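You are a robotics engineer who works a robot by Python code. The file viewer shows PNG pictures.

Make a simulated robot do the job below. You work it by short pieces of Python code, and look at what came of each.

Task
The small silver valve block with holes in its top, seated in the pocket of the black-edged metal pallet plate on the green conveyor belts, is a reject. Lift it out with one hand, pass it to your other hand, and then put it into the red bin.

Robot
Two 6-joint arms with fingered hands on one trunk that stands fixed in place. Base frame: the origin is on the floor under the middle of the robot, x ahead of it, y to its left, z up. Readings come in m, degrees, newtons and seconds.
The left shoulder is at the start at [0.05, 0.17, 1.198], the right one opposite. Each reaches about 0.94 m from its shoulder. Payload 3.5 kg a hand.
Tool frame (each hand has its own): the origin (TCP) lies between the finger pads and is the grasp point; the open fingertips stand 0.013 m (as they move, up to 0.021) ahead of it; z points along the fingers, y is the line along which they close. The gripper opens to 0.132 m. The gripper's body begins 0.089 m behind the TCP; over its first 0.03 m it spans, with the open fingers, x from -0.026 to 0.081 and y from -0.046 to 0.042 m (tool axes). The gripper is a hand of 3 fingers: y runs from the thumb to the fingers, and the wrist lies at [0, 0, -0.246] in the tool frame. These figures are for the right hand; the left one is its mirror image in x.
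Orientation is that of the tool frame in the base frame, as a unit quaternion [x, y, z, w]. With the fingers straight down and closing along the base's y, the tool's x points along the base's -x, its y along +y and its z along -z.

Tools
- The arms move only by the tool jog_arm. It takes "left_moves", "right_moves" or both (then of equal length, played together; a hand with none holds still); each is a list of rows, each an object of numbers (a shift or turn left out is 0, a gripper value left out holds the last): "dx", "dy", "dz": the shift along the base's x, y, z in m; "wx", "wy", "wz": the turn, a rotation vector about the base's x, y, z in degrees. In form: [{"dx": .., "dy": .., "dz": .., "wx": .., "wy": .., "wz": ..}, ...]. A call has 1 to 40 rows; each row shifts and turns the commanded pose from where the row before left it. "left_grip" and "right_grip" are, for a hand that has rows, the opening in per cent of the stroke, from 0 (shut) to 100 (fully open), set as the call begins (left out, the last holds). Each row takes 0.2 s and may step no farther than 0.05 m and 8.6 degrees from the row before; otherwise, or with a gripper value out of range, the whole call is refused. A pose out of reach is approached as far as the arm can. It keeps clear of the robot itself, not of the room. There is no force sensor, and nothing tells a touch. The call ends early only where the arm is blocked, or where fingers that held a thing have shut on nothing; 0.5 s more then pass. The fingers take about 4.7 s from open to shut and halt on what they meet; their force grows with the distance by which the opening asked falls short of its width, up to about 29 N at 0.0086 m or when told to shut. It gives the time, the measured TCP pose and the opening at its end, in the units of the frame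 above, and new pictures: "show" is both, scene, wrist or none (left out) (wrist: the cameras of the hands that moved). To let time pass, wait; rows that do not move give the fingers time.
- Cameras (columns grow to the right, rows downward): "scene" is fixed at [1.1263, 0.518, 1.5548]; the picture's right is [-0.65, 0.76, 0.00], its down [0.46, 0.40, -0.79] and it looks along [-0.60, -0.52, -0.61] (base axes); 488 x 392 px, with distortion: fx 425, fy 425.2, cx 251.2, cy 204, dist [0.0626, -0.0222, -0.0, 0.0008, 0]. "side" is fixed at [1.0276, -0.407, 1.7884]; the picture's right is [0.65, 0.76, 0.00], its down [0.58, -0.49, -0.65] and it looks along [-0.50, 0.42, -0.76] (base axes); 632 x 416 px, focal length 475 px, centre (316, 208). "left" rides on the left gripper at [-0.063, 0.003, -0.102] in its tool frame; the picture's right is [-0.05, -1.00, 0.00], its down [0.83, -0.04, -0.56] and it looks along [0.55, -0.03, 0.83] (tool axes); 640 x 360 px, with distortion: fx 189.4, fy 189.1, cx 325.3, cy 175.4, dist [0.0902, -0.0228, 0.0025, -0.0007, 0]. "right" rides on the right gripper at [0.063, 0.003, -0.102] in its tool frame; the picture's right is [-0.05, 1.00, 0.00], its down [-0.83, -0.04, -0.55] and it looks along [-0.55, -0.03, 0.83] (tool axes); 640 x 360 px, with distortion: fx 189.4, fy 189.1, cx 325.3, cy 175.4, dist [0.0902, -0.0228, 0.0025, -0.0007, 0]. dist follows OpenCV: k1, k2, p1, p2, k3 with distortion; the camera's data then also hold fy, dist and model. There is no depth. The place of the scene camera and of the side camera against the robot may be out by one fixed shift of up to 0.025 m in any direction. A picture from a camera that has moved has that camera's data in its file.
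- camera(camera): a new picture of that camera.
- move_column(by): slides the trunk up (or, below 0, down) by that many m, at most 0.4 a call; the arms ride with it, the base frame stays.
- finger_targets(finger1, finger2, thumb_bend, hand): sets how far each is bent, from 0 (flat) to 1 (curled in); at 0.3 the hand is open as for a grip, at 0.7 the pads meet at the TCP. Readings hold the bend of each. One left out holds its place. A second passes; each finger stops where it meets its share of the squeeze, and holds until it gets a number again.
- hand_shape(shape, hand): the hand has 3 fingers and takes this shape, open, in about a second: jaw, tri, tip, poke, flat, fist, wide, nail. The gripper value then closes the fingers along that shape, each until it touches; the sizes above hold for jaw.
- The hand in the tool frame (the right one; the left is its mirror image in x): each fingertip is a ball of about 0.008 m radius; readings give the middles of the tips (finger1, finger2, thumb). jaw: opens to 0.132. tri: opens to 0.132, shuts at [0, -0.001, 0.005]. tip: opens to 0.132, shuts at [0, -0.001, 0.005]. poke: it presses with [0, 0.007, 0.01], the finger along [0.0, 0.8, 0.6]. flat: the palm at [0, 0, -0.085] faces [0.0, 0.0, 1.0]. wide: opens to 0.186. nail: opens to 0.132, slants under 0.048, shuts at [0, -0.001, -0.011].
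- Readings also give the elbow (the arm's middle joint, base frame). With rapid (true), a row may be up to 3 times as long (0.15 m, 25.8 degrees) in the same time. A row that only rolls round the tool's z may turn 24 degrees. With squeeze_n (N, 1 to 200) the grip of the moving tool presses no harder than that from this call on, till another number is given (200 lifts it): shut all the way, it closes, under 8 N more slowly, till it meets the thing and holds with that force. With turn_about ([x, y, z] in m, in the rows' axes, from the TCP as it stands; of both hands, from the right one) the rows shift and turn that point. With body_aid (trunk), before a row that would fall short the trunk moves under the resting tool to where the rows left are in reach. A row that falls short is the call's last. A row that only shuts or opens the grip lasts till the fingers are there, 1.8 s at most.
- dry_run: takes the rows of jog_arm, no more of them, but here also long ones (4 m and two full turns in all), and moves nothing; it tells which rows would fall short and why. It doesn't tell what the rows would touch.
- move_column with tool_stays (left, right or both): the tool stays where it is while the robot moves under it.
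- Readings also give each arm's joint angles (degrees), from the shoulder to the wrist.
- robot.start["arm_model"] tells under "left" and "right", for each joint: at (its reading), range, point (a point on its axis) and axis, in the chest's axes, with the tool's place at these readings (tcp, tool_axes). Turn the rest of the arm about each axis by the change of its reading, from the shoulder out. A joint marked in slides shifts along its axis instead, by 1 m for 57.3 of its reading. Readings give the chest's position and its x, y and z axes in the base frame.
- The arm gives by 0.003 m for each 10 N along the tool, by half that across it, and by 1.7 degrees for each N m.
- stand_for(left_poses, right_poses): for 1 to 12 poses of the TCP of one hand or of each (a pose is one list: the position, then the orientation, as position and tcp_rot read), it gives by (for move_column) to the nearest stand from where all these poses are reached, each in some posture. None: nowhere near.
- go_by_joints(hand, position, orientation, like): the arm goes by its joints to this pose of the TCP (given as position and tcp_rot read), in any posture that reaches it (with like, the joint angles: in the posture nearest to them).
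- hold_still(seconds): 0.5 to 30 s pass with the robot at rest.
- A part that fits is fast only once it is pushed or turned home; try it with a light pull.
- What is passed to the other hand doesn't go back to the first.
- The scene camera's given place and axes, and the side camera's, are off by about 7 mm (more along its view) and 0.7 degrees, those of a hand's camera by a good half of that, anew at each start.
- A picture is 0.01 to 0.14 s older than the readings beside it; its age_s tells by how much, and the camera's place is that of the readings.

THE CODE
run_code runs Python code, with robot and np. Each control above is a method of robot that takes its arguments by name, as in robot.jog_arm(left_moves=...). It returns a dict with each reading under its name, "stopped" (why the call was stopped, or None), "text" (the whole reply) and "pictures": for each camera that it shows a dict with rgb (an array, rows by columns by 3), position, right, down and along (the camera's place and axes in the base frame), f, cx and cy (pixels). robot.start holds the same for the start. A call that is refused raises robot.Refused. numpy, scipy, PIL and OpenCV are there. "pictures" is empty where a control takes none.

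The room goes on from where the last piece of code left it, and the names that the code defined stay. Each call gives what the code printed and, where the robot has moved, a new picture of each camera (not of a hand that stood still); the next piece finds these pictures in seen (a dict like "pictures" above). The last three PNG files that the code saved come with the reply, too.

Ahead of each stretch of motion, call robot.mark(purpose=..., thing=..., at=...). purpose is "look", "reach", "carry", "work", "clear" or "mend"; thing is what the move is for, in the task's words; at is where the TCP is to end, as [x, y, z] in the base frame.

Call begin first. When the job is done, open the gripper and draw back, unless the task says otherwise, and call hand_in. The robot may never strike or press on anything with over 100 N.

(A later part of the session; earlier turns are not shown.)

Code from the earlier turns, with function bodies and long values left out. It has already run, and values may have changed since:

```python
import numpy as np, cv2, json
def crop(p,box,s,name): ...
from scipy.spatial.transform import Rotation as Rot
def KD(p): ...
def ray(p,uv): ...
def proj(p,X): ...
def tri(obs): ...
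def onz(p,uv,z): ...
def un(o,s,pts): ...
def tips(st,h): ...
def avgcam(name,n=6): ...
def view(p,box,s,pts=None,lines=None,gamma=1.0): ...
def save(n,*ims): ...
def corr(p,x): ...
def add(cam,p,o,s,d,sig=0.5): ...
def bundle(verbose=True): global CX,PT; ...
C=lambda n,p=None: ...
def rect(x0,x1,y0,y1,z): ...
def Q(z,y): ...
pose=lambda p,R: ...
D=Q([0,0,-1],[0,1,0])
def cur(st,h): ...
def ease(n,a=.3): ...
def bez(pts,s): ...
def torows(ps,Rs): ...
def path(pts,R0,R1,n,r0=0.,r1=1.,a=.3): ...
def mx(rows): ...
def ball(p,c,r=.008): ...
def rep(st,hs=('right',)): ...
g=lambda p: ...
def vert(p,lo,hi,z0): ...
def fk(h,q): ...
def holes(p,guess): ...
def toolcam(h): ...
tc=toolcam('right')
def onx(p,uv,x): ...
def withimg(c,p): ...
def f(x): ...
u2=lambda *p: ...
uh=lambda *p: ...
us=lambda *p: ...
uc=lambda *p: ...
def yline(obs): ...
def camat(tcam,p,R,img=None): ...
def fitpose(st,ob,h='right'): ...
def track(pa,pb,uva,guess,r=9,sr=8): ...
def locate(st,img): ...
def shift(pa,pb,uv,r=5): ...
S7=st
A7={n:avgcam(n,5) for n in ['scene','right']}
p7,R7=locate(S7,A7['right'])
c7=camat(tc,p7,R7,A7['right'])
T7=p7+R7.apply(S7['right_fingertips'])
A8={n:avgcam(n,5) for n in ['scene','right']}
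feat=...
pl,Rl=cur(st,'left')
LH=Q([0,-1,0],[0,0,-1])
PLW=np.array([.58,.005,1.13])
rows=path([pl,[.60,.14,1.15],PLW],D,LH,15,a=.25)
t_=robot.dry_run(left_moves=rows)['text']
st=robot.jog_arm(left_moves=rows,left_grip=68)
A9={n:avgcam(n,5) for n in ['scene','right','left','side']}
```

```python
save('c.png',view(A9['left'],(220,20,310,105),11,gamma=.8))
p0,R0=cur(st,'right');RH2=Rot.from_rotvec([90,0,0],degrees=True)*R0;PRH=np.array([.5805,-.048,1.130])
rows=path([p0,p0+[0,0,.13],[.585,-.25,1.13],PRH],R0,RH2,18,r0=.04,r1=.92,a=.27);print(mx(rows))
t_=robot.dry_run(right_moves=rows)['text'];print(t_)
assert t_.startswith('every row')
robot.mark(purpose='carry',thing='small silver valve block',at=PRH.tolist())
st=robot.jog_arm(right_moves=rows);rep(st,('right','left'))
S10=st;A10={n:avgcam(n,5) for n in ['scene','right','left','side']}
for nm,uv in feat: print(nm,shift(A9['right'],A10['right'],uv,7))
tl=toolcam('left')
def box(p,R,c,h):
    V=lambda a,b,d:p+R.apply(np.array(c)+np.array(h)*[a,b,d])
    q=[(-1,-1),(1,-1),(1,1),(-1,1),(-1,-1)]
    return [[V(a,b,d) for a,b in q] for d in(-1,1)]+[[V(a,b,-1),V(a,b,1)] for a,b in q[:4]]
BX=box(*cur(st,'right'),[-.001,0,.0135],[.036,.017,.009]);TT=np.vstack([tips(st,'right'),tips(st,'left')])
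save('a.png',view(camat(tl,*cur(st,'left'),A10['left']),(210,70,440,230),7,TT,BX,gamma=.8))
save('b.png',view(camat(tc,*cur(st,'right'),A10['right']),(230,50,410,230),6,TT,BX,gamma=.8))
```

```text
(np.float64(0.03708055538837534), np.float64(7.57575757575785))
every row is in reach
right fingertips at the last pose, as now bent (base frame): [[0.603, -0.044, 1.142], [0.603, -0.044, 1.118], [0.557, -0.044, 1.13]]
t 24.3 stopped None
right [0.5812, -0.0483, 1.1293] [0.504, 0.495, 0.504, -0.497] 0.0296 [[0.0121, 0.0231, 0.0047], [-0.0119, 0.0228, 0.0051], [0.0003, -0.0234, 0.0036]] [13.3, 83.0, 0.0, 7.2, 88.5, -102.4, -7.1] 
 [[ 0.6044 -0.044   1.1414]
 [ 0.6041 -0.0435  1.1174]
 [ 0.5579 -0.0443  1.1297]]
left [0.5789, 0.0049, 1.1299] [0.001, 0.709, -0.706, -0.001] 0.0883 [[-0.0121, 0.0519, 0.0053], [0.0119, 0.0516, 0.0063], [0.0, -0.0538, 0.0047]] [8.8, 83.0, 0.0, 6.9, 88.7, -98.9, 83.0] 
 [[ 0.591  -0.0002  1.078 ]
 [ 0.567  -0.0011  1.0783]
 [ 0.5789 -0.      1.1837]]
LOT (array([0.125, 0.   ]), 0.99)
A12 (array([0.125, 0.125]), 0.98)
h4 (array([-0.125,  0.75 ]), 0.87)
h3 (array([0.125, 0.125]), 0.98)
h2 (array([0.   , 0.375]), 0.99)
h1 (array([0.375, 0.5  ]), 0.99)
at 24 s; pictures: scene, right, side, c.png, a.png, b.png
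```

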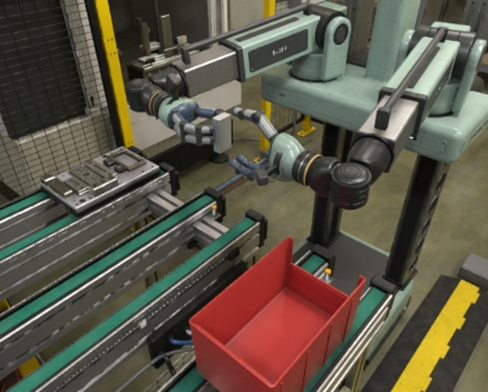

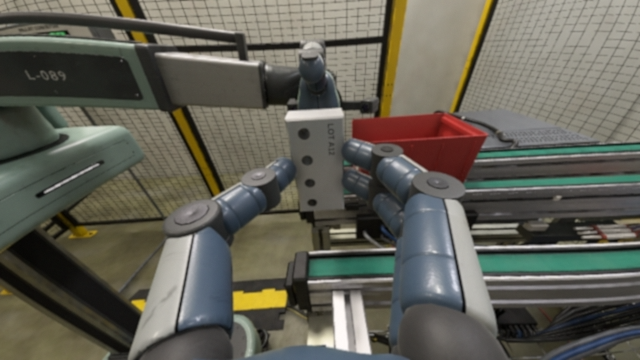

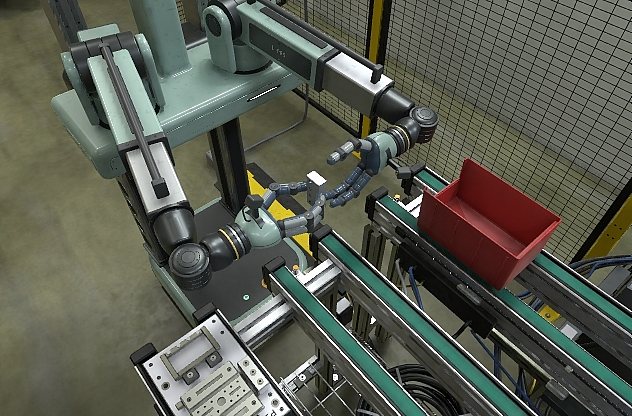

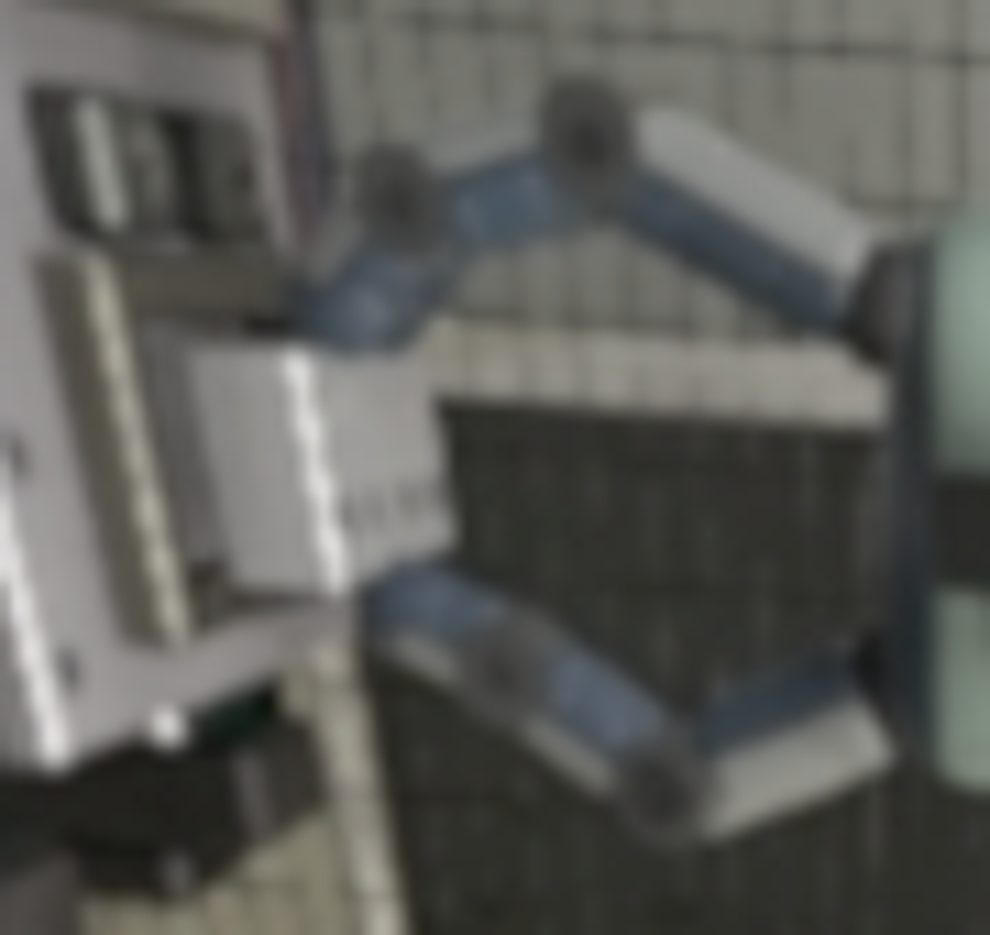

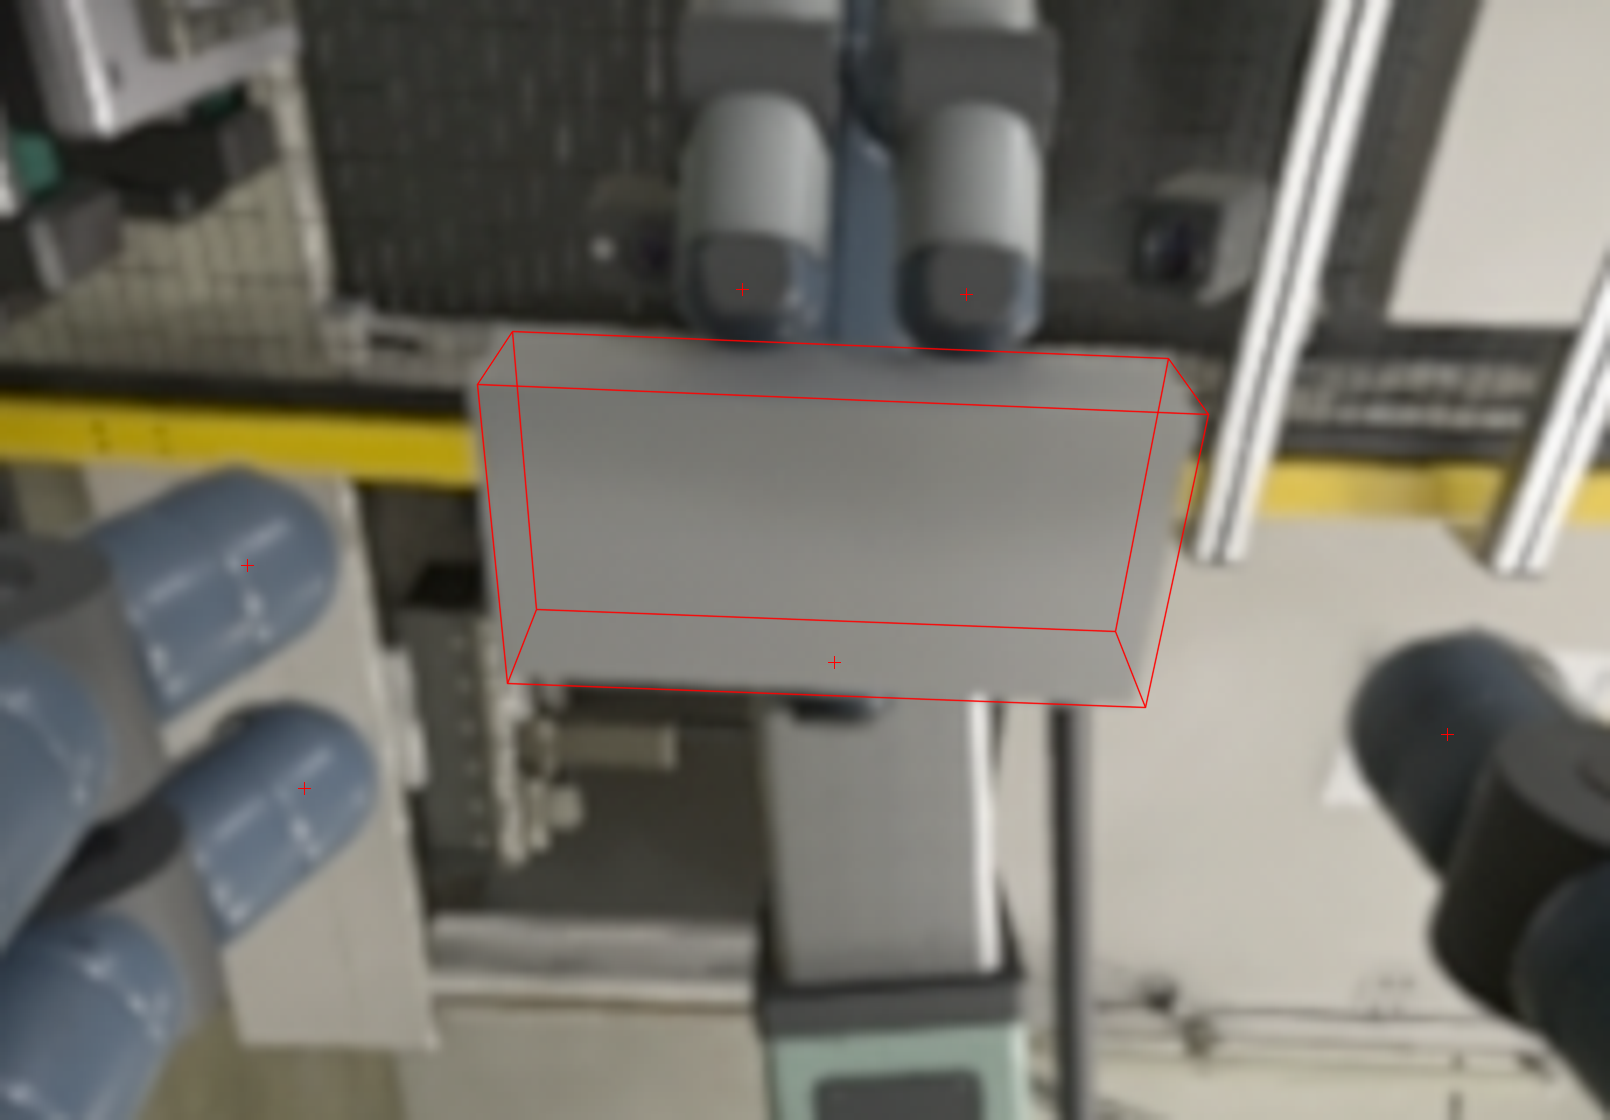

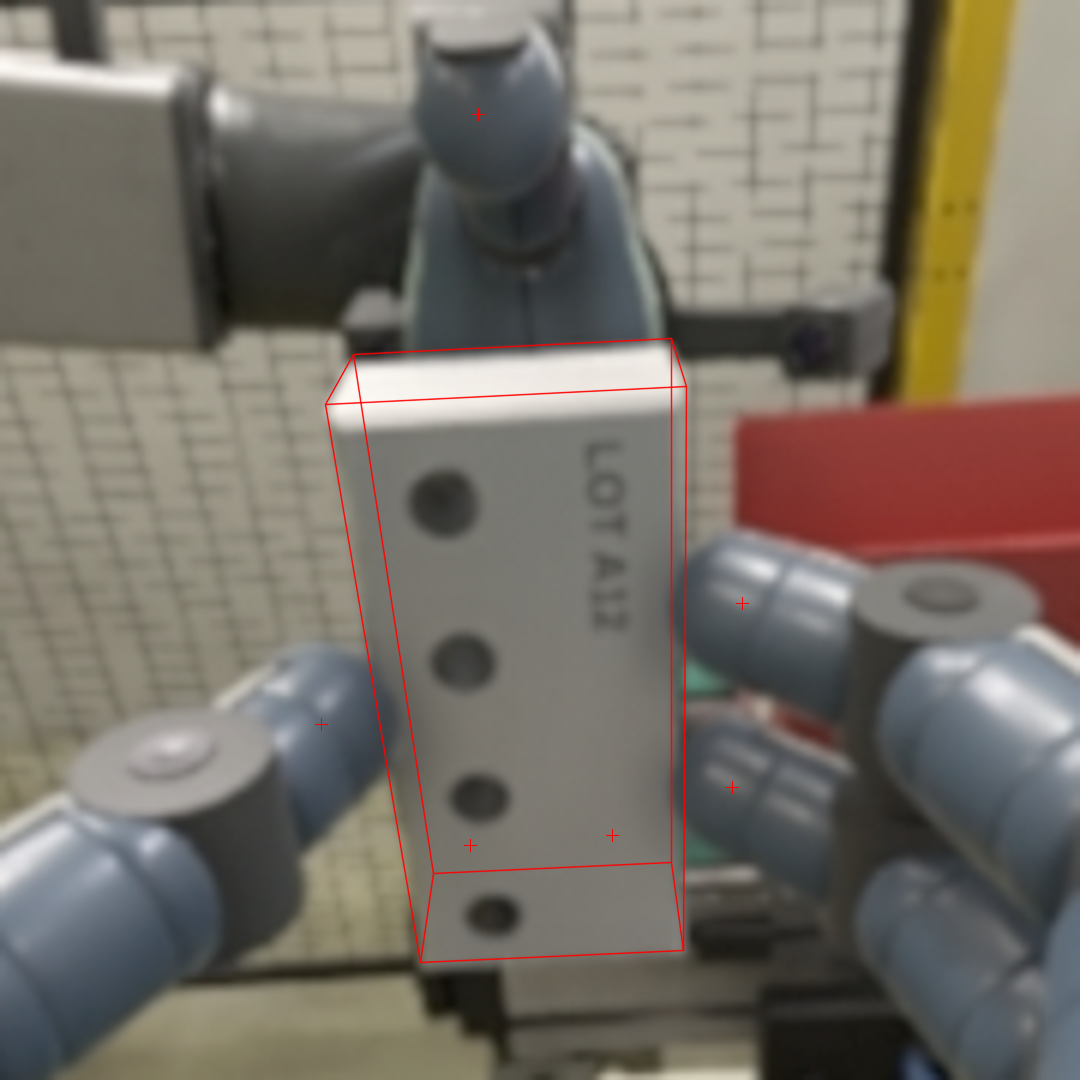

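```python
pl=np.array([.5797,.0046,1.1299]);GL=pl+[.0014,-.035,-.0026]
rows=path([pl,[GL[0],-.01,GL[2]],GL],LH,LH,5,a=.45)
t_=robot.dry_run(left_moves=rows)['text'];print(t_)
assert t_.startswith('every row')
robot.mark(purpose='reach',thing='small silver valve block',at=GL.tolist())
st=robot.jog_arm(left_moves=rows);rep(st,('right','left'))
def both(st):
    B={n:avgcam(n,4) for n in ['right','left']}
    BX=box(*cur(st,'right'),[-.0015,0,.0135],[.036,.017,.009]);TT=np.vstack([tips(st,'right'),tips(st,'left')])
    save('a.png',view(camat(tl,*cur(st,'left'),B['left']),(210,90,440,250),7,TT,BX,gamma=.8))
    save('b.png',view(camat(tc,*cur(st,'right'),B['right']),(230,50,410,230),6,TT,BX,gamma=.8));return B
S11=st;A11=both(st)
```

```text
every row is in reach
left fingertips at the last pose, as now bent (base frame): [[0.593, -0.036, 1.077], [0.569, -0.036, 1.077], [0.581, -0.034, 1.183]]
t 25.7 stopped None
right [0.5812, -0.0482, 1.1293] [0.504, 0.495, 0.503, -0.498] 0.03 [[0.0121, 0.0231, 0.0047], [-0.0119, 0.0228, 0.0051], [0.0003, -0.0234, 0.0036]] [13.3, 83.0, 0.0, 7.2, 88.5, -102.4, -7.1] 
 [[ 0.6044 -0.0438  1.1413]
 [ 0.604  -0.0434  1.1173]
 [ 0.5579 -0.0443  1.1297]]
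left [0.5792, -0.0289, 1.1285] [0.001, 0.709, -0.706, -0.001] 0.0883 [[-0.0121, 0.0519, 0.0053], [0.0119, 0.0516, 0.0063], [0.0, -0.0538, 0.0047]] [5.1, 82.8, 0.0, 6.7, 89.2, -95.2, 82.8] 
 [[ 0.5913 -0.034   1.0766]
 [ 0.5673 -0.0349  1.0769]
 [ 0.5792 -0.0338  1.1823]]
at 26 s; pictures: scene, right, left, side, a.png, b.png
```

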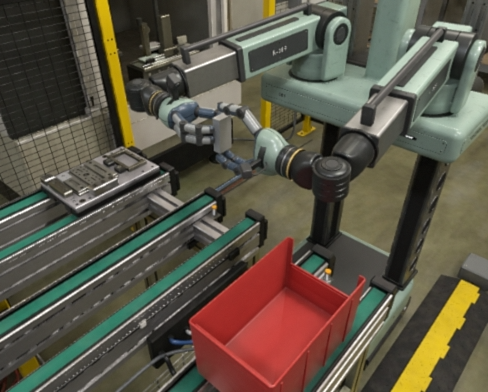

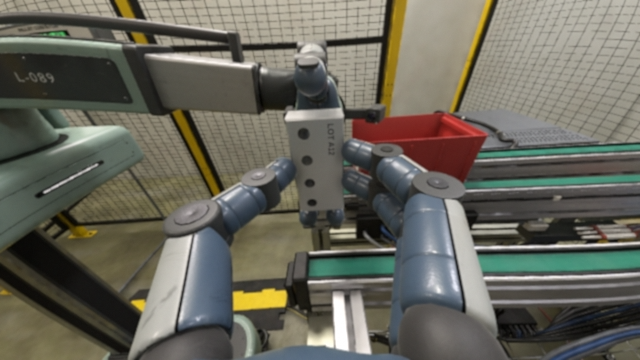

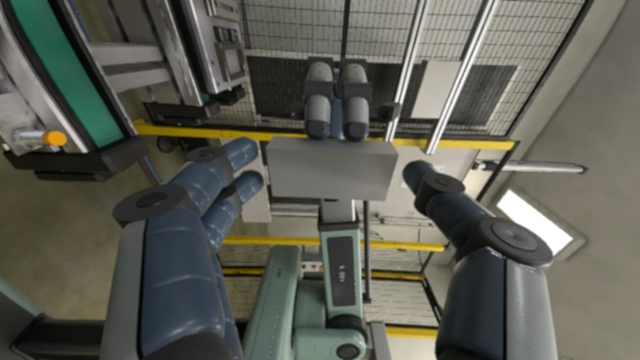

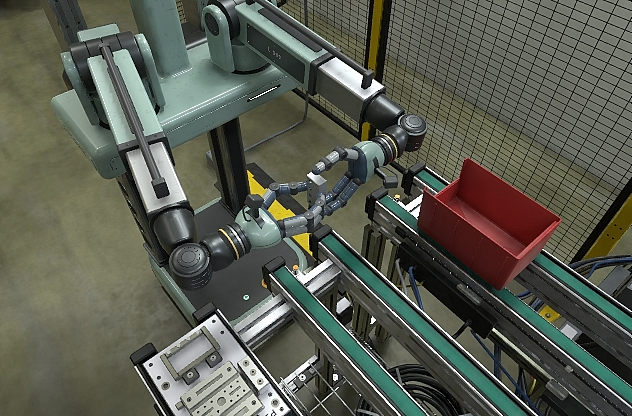

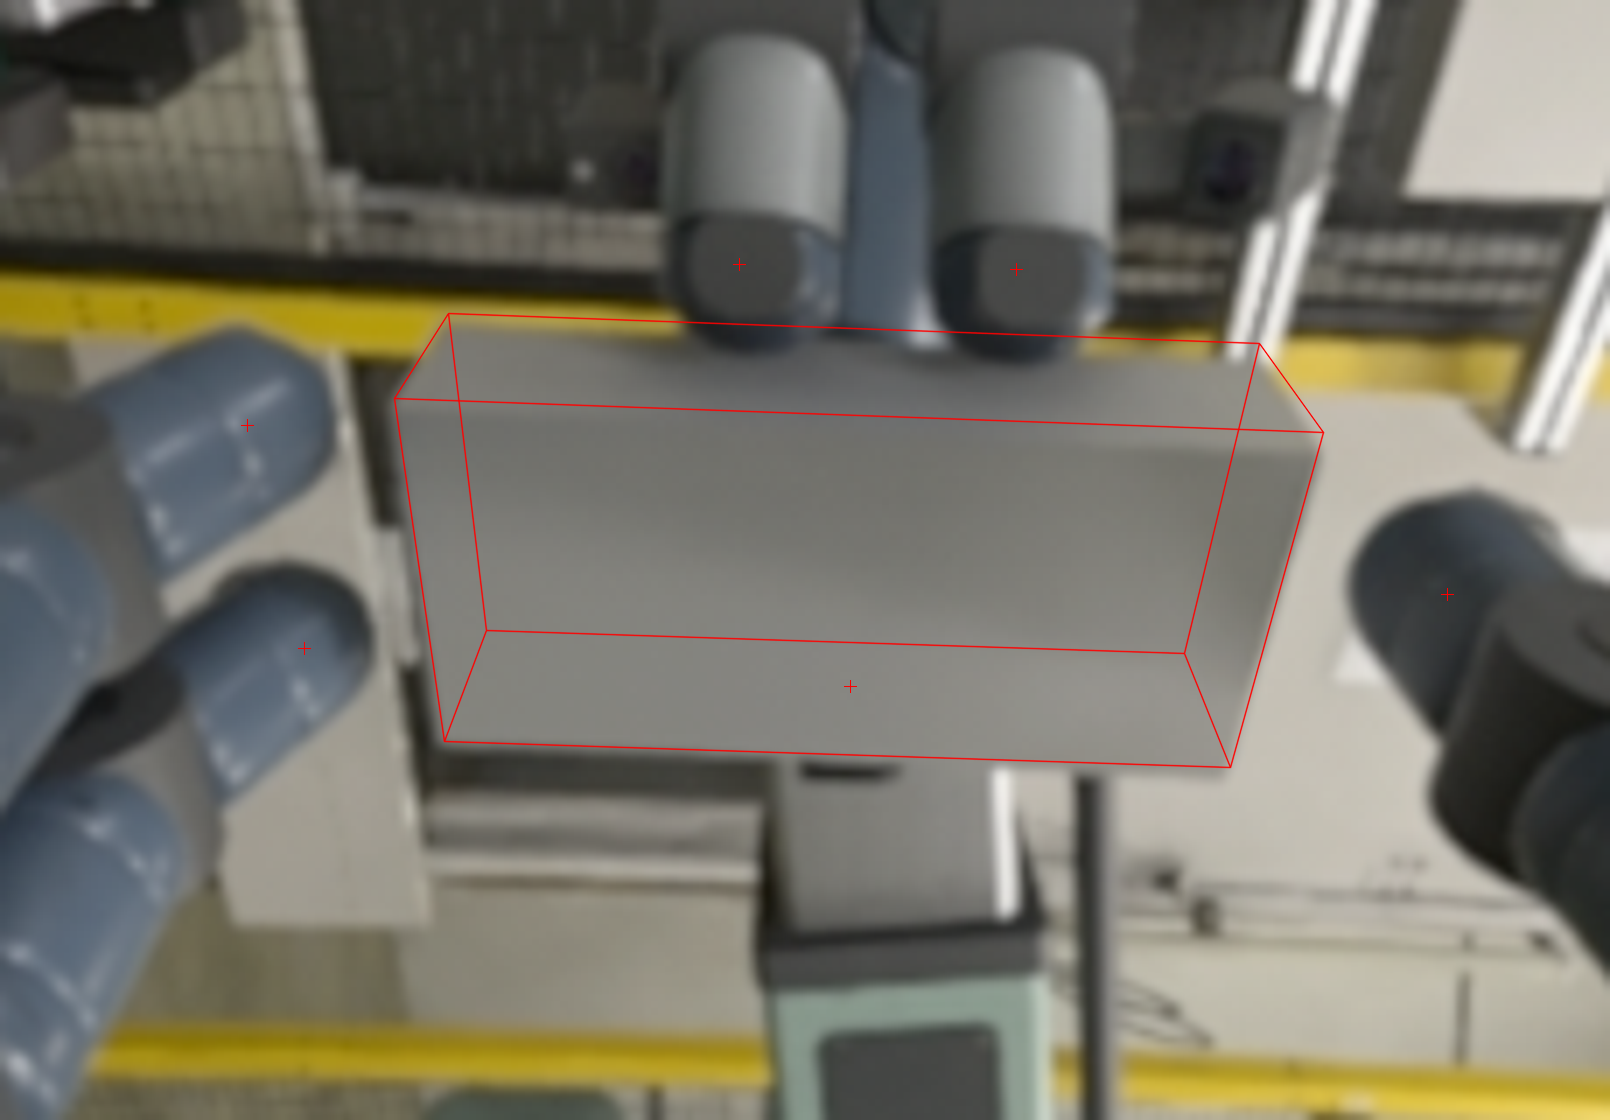

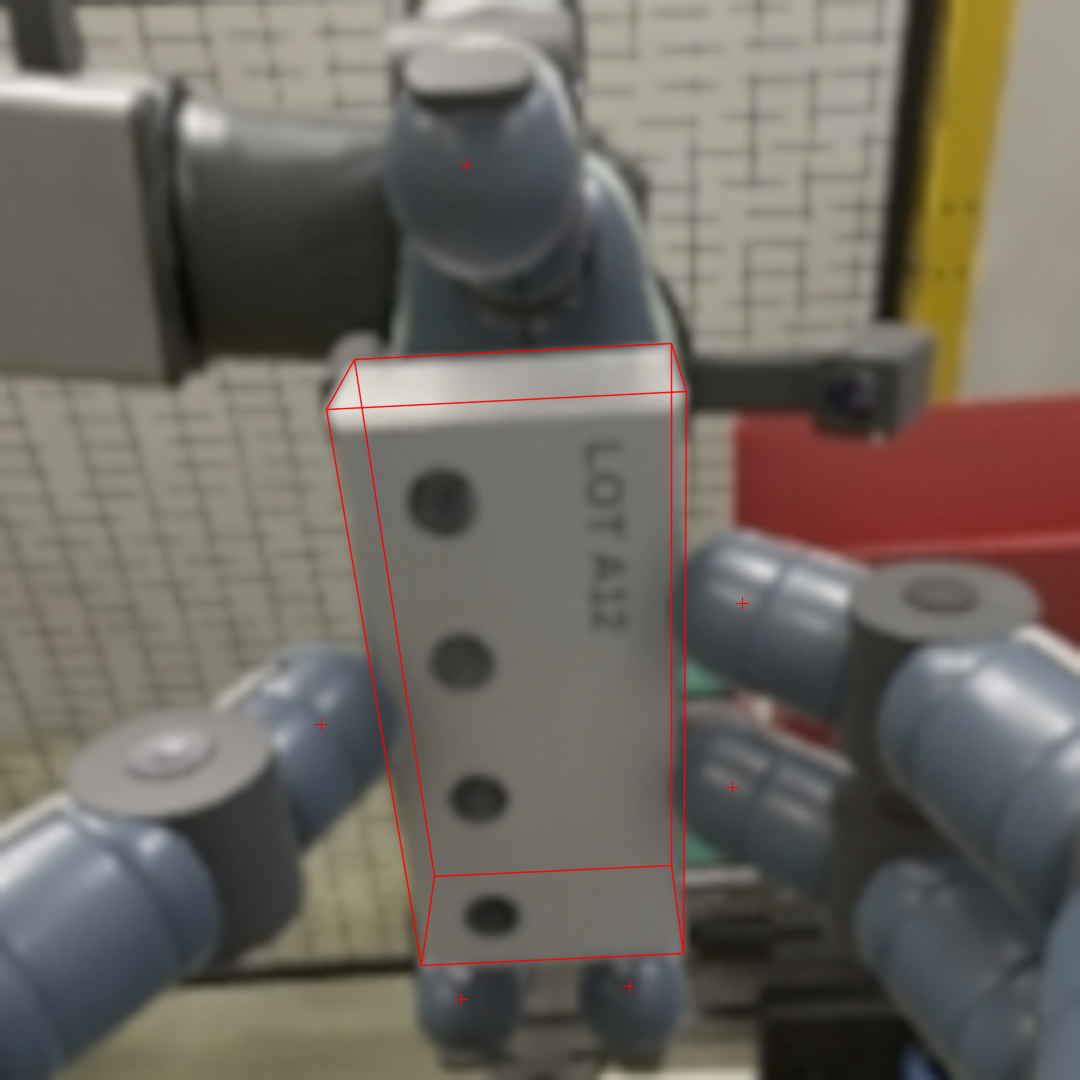

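```python
robot.mark(purpose='reach',thing='small silver valve block',at=GL.tolist())
st=robot.jog_arm(left_moves=[{}],left_grip=0,squeeze_n=15);rep(st,('right','left'))
S12=st;A12=both(st)
for nm,uv in feat: print(nm,shift(A11['right'],A12['right'],uv,7))
```

```text
t 27.5 stopped None
right [0.5812, -0.0483, 1.1297] [0.503, 0.496, 0.504, -0.497] 0.03 [[0.0121, 0.0231, 0.0047], [-0.0119, 0.0228, 0.0051], [0.0003, -0.0234, 0.0036]] [13.3, 83.0, 0.0, 7.2, 88.5, -102.4, -7.1] 
 [[ 0.6044 -0.0439  1.1418]
 [ 0.6041 -0.0435  1.1178]
 [ 0.5579 -0.0444  1.13  ]]
left [0.5795, -0.0286, 1.1284] [0.001, 0.709, -0.706, -0.001] 0.0669 [[-0.0125, 0.0415, 0.0052], [0.012, 0.0414, 0.0045], [-0.0001, -0.0433, 0.0038]] [5.1, 82.8, 0.0, 6.7, 89.1, -95.2, 82.8] 
 [[ 0.592  -0.0337  1.0869]
 [ 0.5675 -0.0329  1.087 ]
 [ 0.5796 -0.0326  1.1717]]
LOT (array([0., 0.]), 1.0)
A12 (array([0., 0.]), 1.0)
h4 (array([0., 0.]), 0.99)
h3 (array([-0.125, -0.125]), 0.99)
h2 (array([-0.125, -0.375]), 1.0)
h1 (array([ 0.   , -0.625]), 1.0)
at 28 s; pictures: scene, right, left, side, a.png, b.png
```

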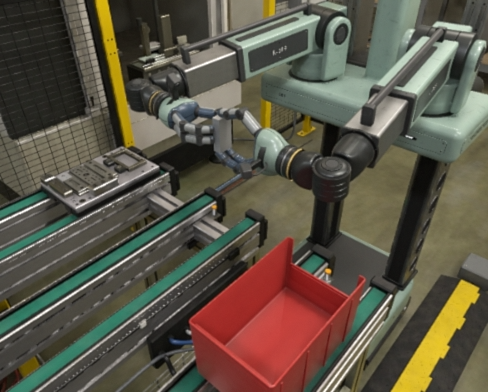

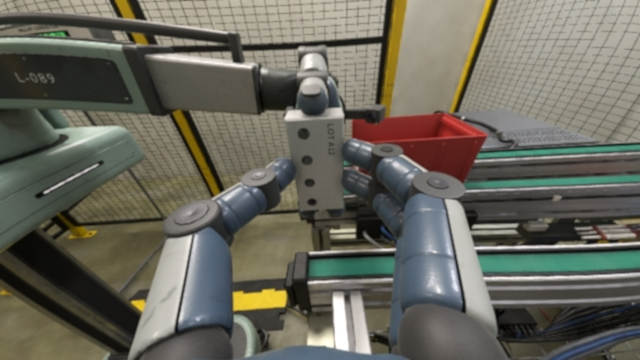

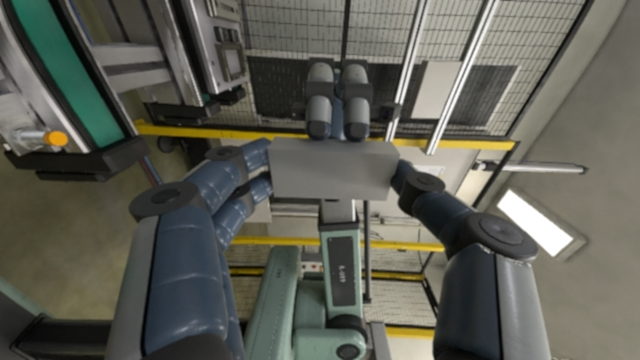

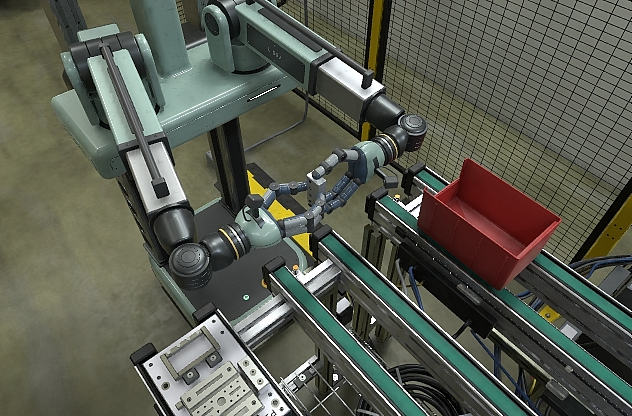

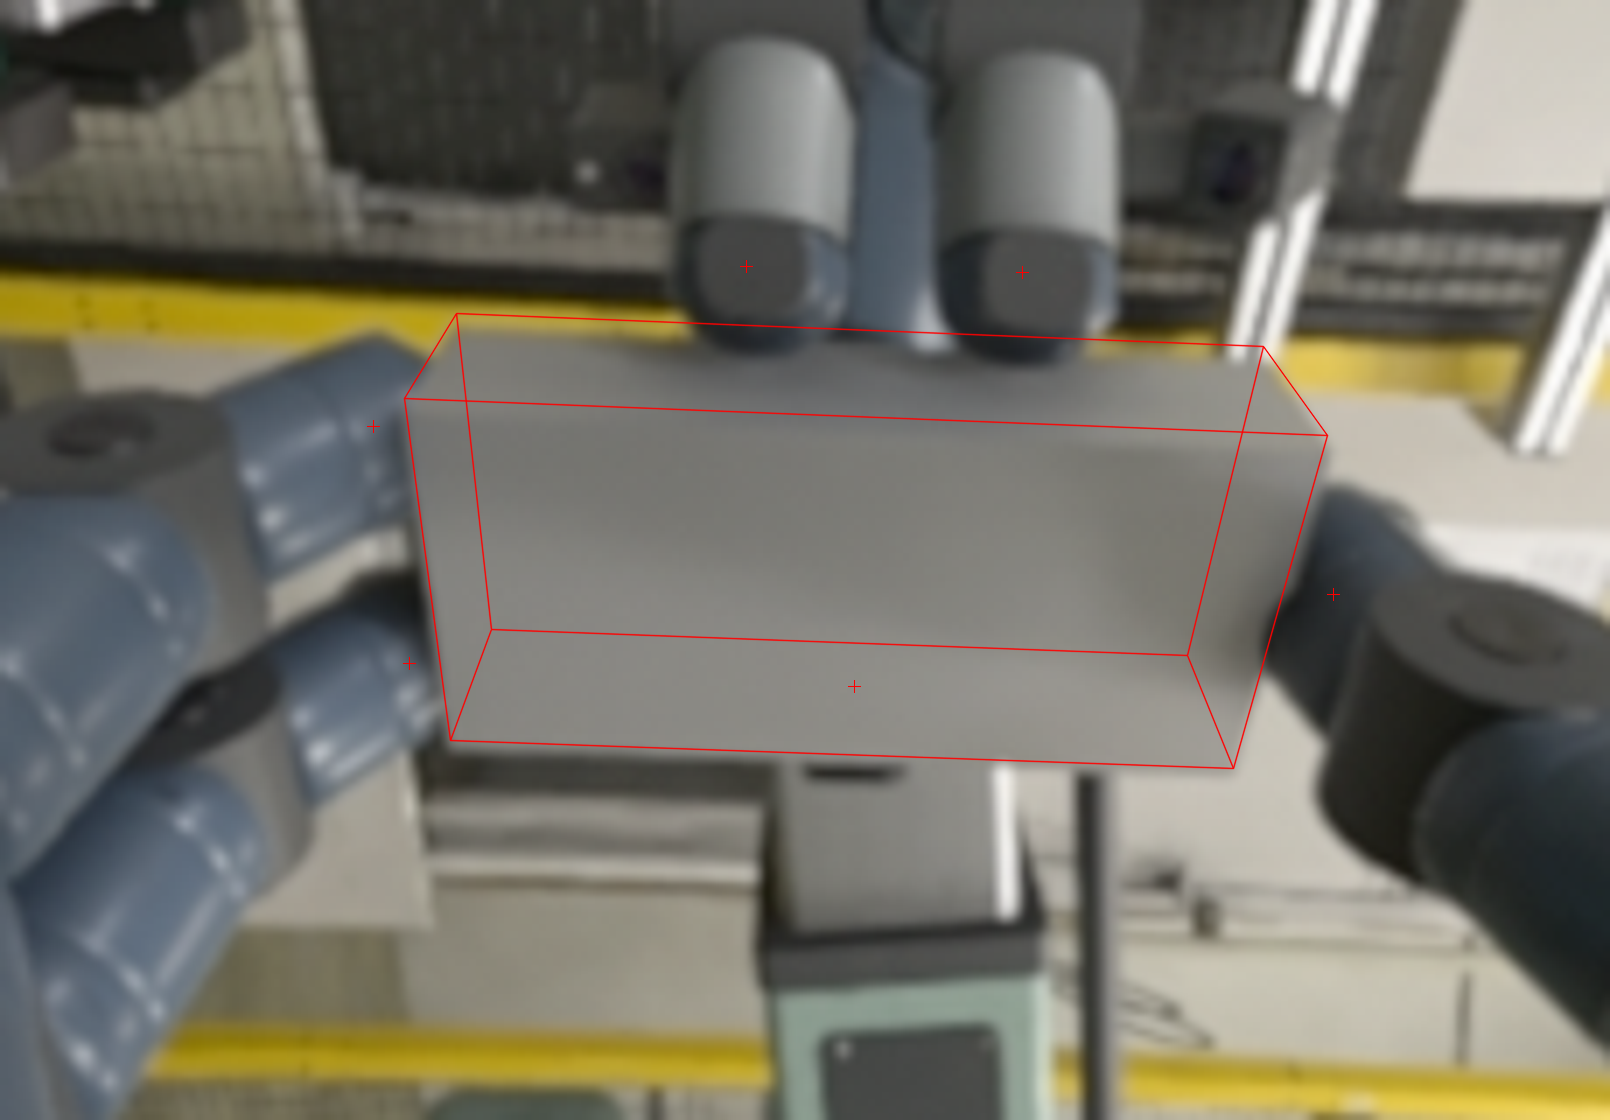

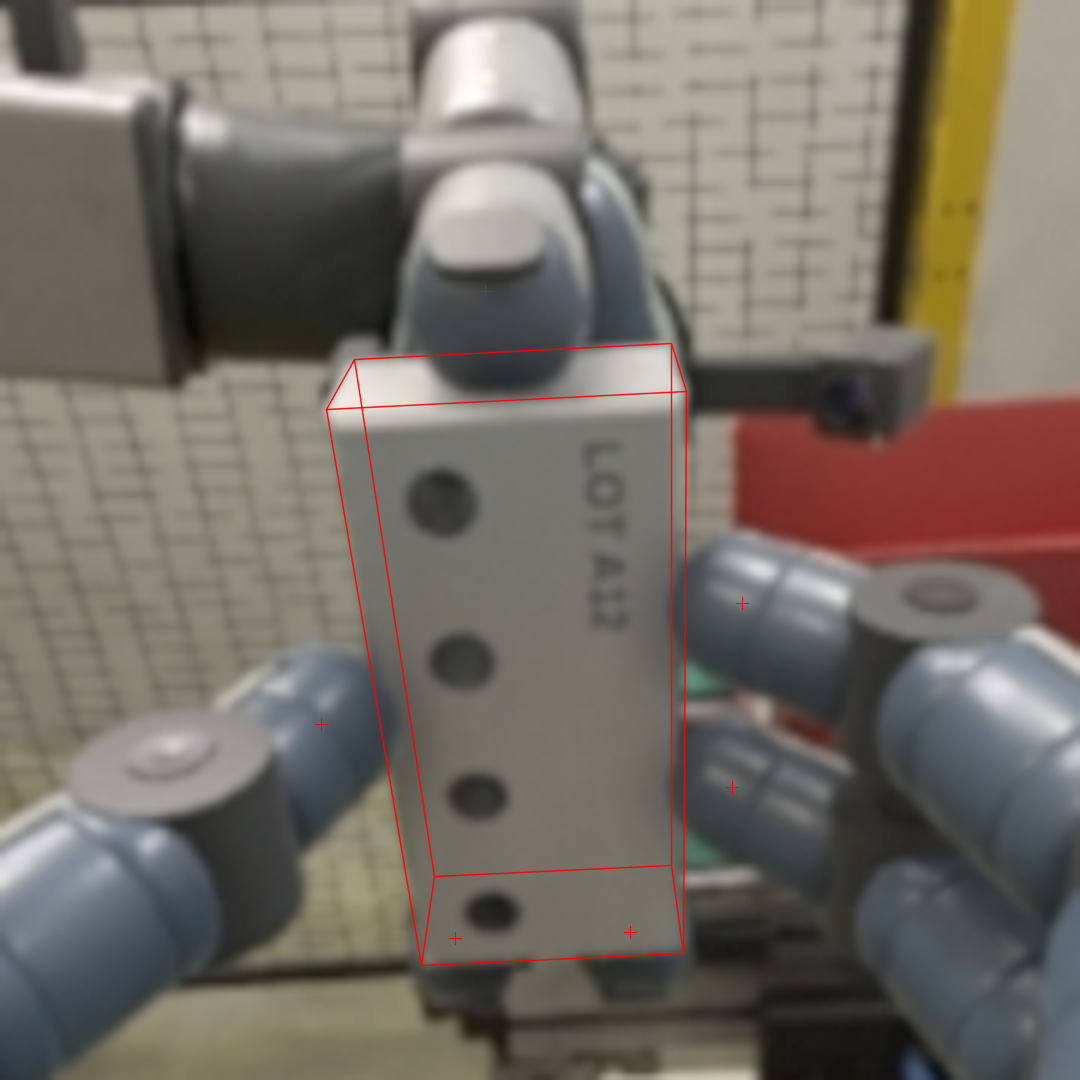

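```python
p0,R0=cur(st,'right');PRB=p0+[0,-.075,0]
rows=[{},{},{},{}]+path([p0,PRB],R0,R0,5,a=.45)
t_=robot.dry_run(right_moves=rows)['text'];print(t_)
assert t_.startswith('every row')
robot.mark(purpose='clear',thing='small silver valve block',at=PRB.tolist())
st=robot.jog_arm(right_moves=rows,right_grip=60);rep(st,('right','left'))
S13=st;A13={n:avgcam(n,5) for n in ['scene','right','left','side']}
BC=[-.0003,0,.0062];BH=[.017,.036,.009]
BX=box(*cur(st,'left'),BC,BH);TT=tips(st,'left')
save('a.png',view(camat(tl,*cur(st,'left'),A13['left']),(110,110,560,290),4,TT,BX,gamma=.8))
BIN=[rect(.659,.891,.193,.339,1.039),rect(.666,.884,.200,.333,.920)]
save('b.png',view(camat(tc,*cur(st,'right'),A13['right']),(270,30,490,190),7,TT,BX+BIN,gamma=.8))
save('c.png',view(C('scene',A13['scene']),(170,220,400,392),5,None,BIN,gamma=.8),view(C('side',A13['side']),(400,140,580,310),5,None,BIN,gamma=.8))
```

```text
every row is in reach
right fingertips at the last pose, as now bent (base frame): [[0.603, -0.119, 1.142], [0.603, -0.119, 1.118], [0.557, -0.119, 1.13]]
t 30.7 stopped None
right [0.5792, -0.1232, 1.13] [0.503, 0.496, 0.503, -0.497] 0.078 [[0.0115, 0.0472, 0.0062], [-0.0124, 0.047, 0.0053], [-0.0004, -0.0484, 0.0037]] [20.8, 83.2, 0.0, 8.4, 87.6, -109.8, -7.2] 
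 [[ 0.6265 -0.1176  1.1415]
 [ 0.6263 -0.1185  1.1176]
 [ 0.5309 -0.1189  1.1297]]
left [0.5795, -0.0287, 1.1286] [0.001, 0.709, -0.706, -0.001] 0.0665 [[-0.0125, 0.0415, 0.0052], [0.012, 0.0414, 0.0045], [-0.0001, -0.0433, 0.0038]] [5.1, 82.8, 0.0, 6.7, 89.1, -95.2, 82.9] 
 [[ 0.592  -0.0338  1.0871]
 [ 0.5675 -0.033   1.0872]
 [ 0.5796 -0.0327  1.1719]]
at 31 s; pictures: scene, right, side, a.png, b.png
```

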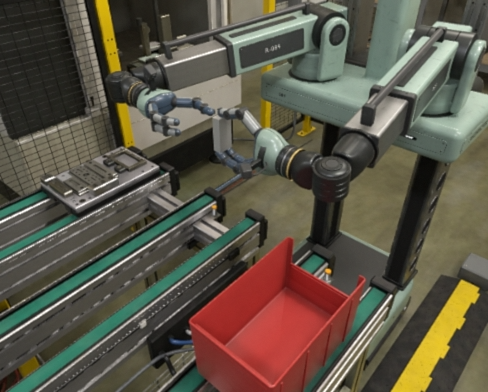

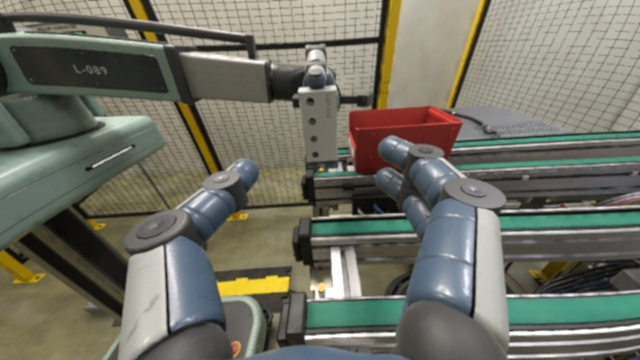

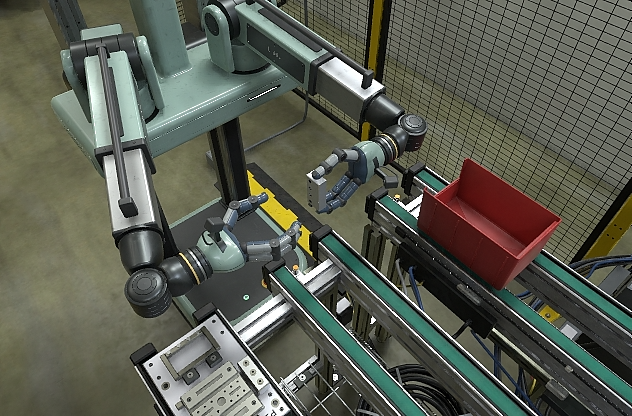

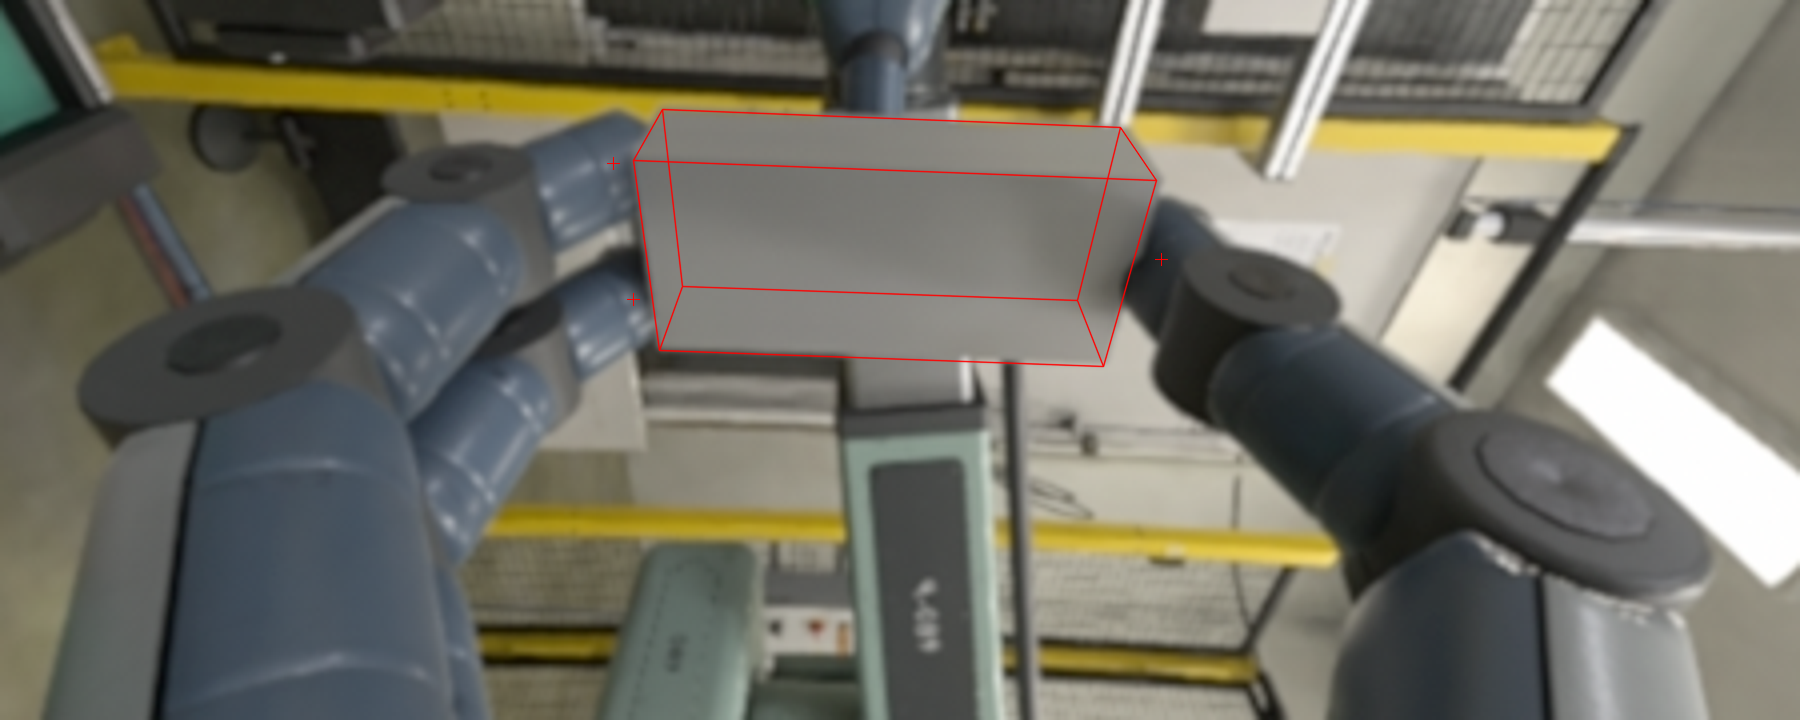

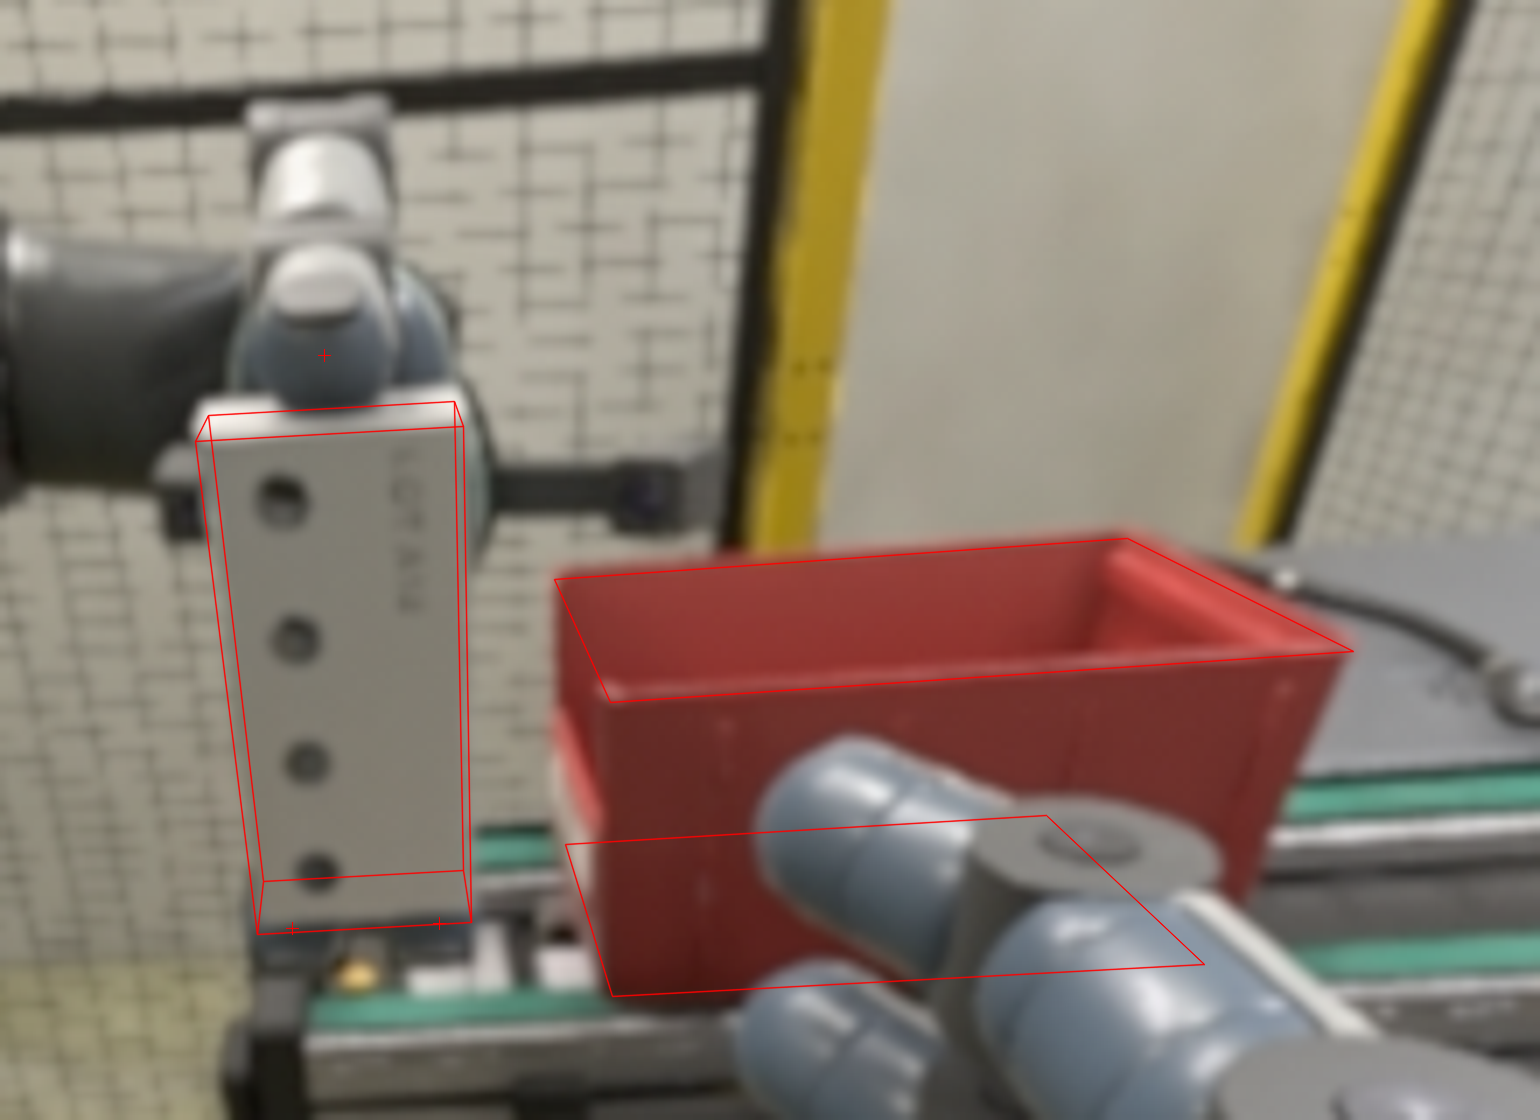

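```python
print('PIP',onx(tl,un((110,110),4,[(222,345)])[0],-.0235),onx(tl,un((110,110),4,[(1563,482)])[0],-.0135))
print('front wall',tri([(C('scene'),un((170,220),5,[(610,220)])[0]),(C('left'),un((230,0),5,[(685,330)])[0])]),tri([(C('side'),un((400,140),6,[(355,232)])[0]),(C('left'),un((230,0),5,[(255,308)])[0])]))
BIN2=BIN+[[[.661,.197,.98],[.661,.335,.98]]]
save('a.png',view(C('scene',A13['scene']),(170,220,400,392),5,None,BIN2,gamma=.8));save('b.png',view(C('side',A13['side']),(400,140,580,310),6,None,BIN2,gamma=.8))
pL,RL=cur(st,'left')
HB=box(pL,RL,[-.0535,.003,-.104],[.0275,.012,.015])+box(pL,RL,[.04,0,-.145],[.014,.012,.025])
save('c.png',view(C('side',A13['side']),(330,110,440,220),8,None,HB,gamma=.7),view(C('scene',A13['scene']),(210,100,330,210),8,None,HB,gamma=.7))
for tilt,x in[(3,.746),(4,.75)]:
    t=np.radians(tilt);LB=Q([np.sin(t),0,-np.cos(t)],[1,0,0]);PA=np.array([x-.008,.292,1.075]);PB=np.array([x,.292,.937])
    rows=path([pL,[.60,.12,1.14],[x-.015,.292,1.16],PA],LH,LB,22,r0=.02,r1=.97,a=.22)+path([PA,PB],LB,LB,7)
    print(tilt,x,mx(rows),robot.dry_run(left_moves=rows)['text'])
```

```text
PIP [-0.0235  0.0541 -0.0499] [-0.0135 -0.056  -0.0502]
front wall (array([0.6593, 0.2032, 0.9802]), [0.0012, 0.0012]) (array([0.6597, 0.332 , 0.9779]), [0.0001, 0.0001])
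3 0.746 (np.float64(0.02747815271990444), np.float64(7.315380918933172)) left hand would fall short: row 7, 8, 9, 10, 11, 12, 13, 14, 15, 16 (row 7: joint 5 at its end (1 is at the shoulder); short by 0.011 m and 3.0 degrees; another posture of the arm reaches the last pose; with body_aid the robot looks for a place from which the rows are in reach)
left fingertips at the last pose, as now bent (base frame): [[0.788, 0.279, 0.935], [0.789, 0.303, 0.935], [0.705, 0.291, 0.931]]
4 0.75 (np.float64(0.02757374771810754), np.float64(7.350757007048604)) left hand would fall short: row 7, 8, 9, 10, 11, 12, 13, 14, 15, 16 (row 7: joint 5 at its end (1 is at the shoulder); short by 0.011 m and 3.0 degrees; another posture of the arm reaches the last pose; with body_aid the robot looks for a place from which the rows are in reach)
left fingertips at the last pose, as now bent (base frame): [[0.793, 0.279, 0.935], [0.793, 0.303, 0.935], [0.709, 0.291, 0.931]]
at 31 s; pictures: scene, side, a.png, b.png, c.png
```

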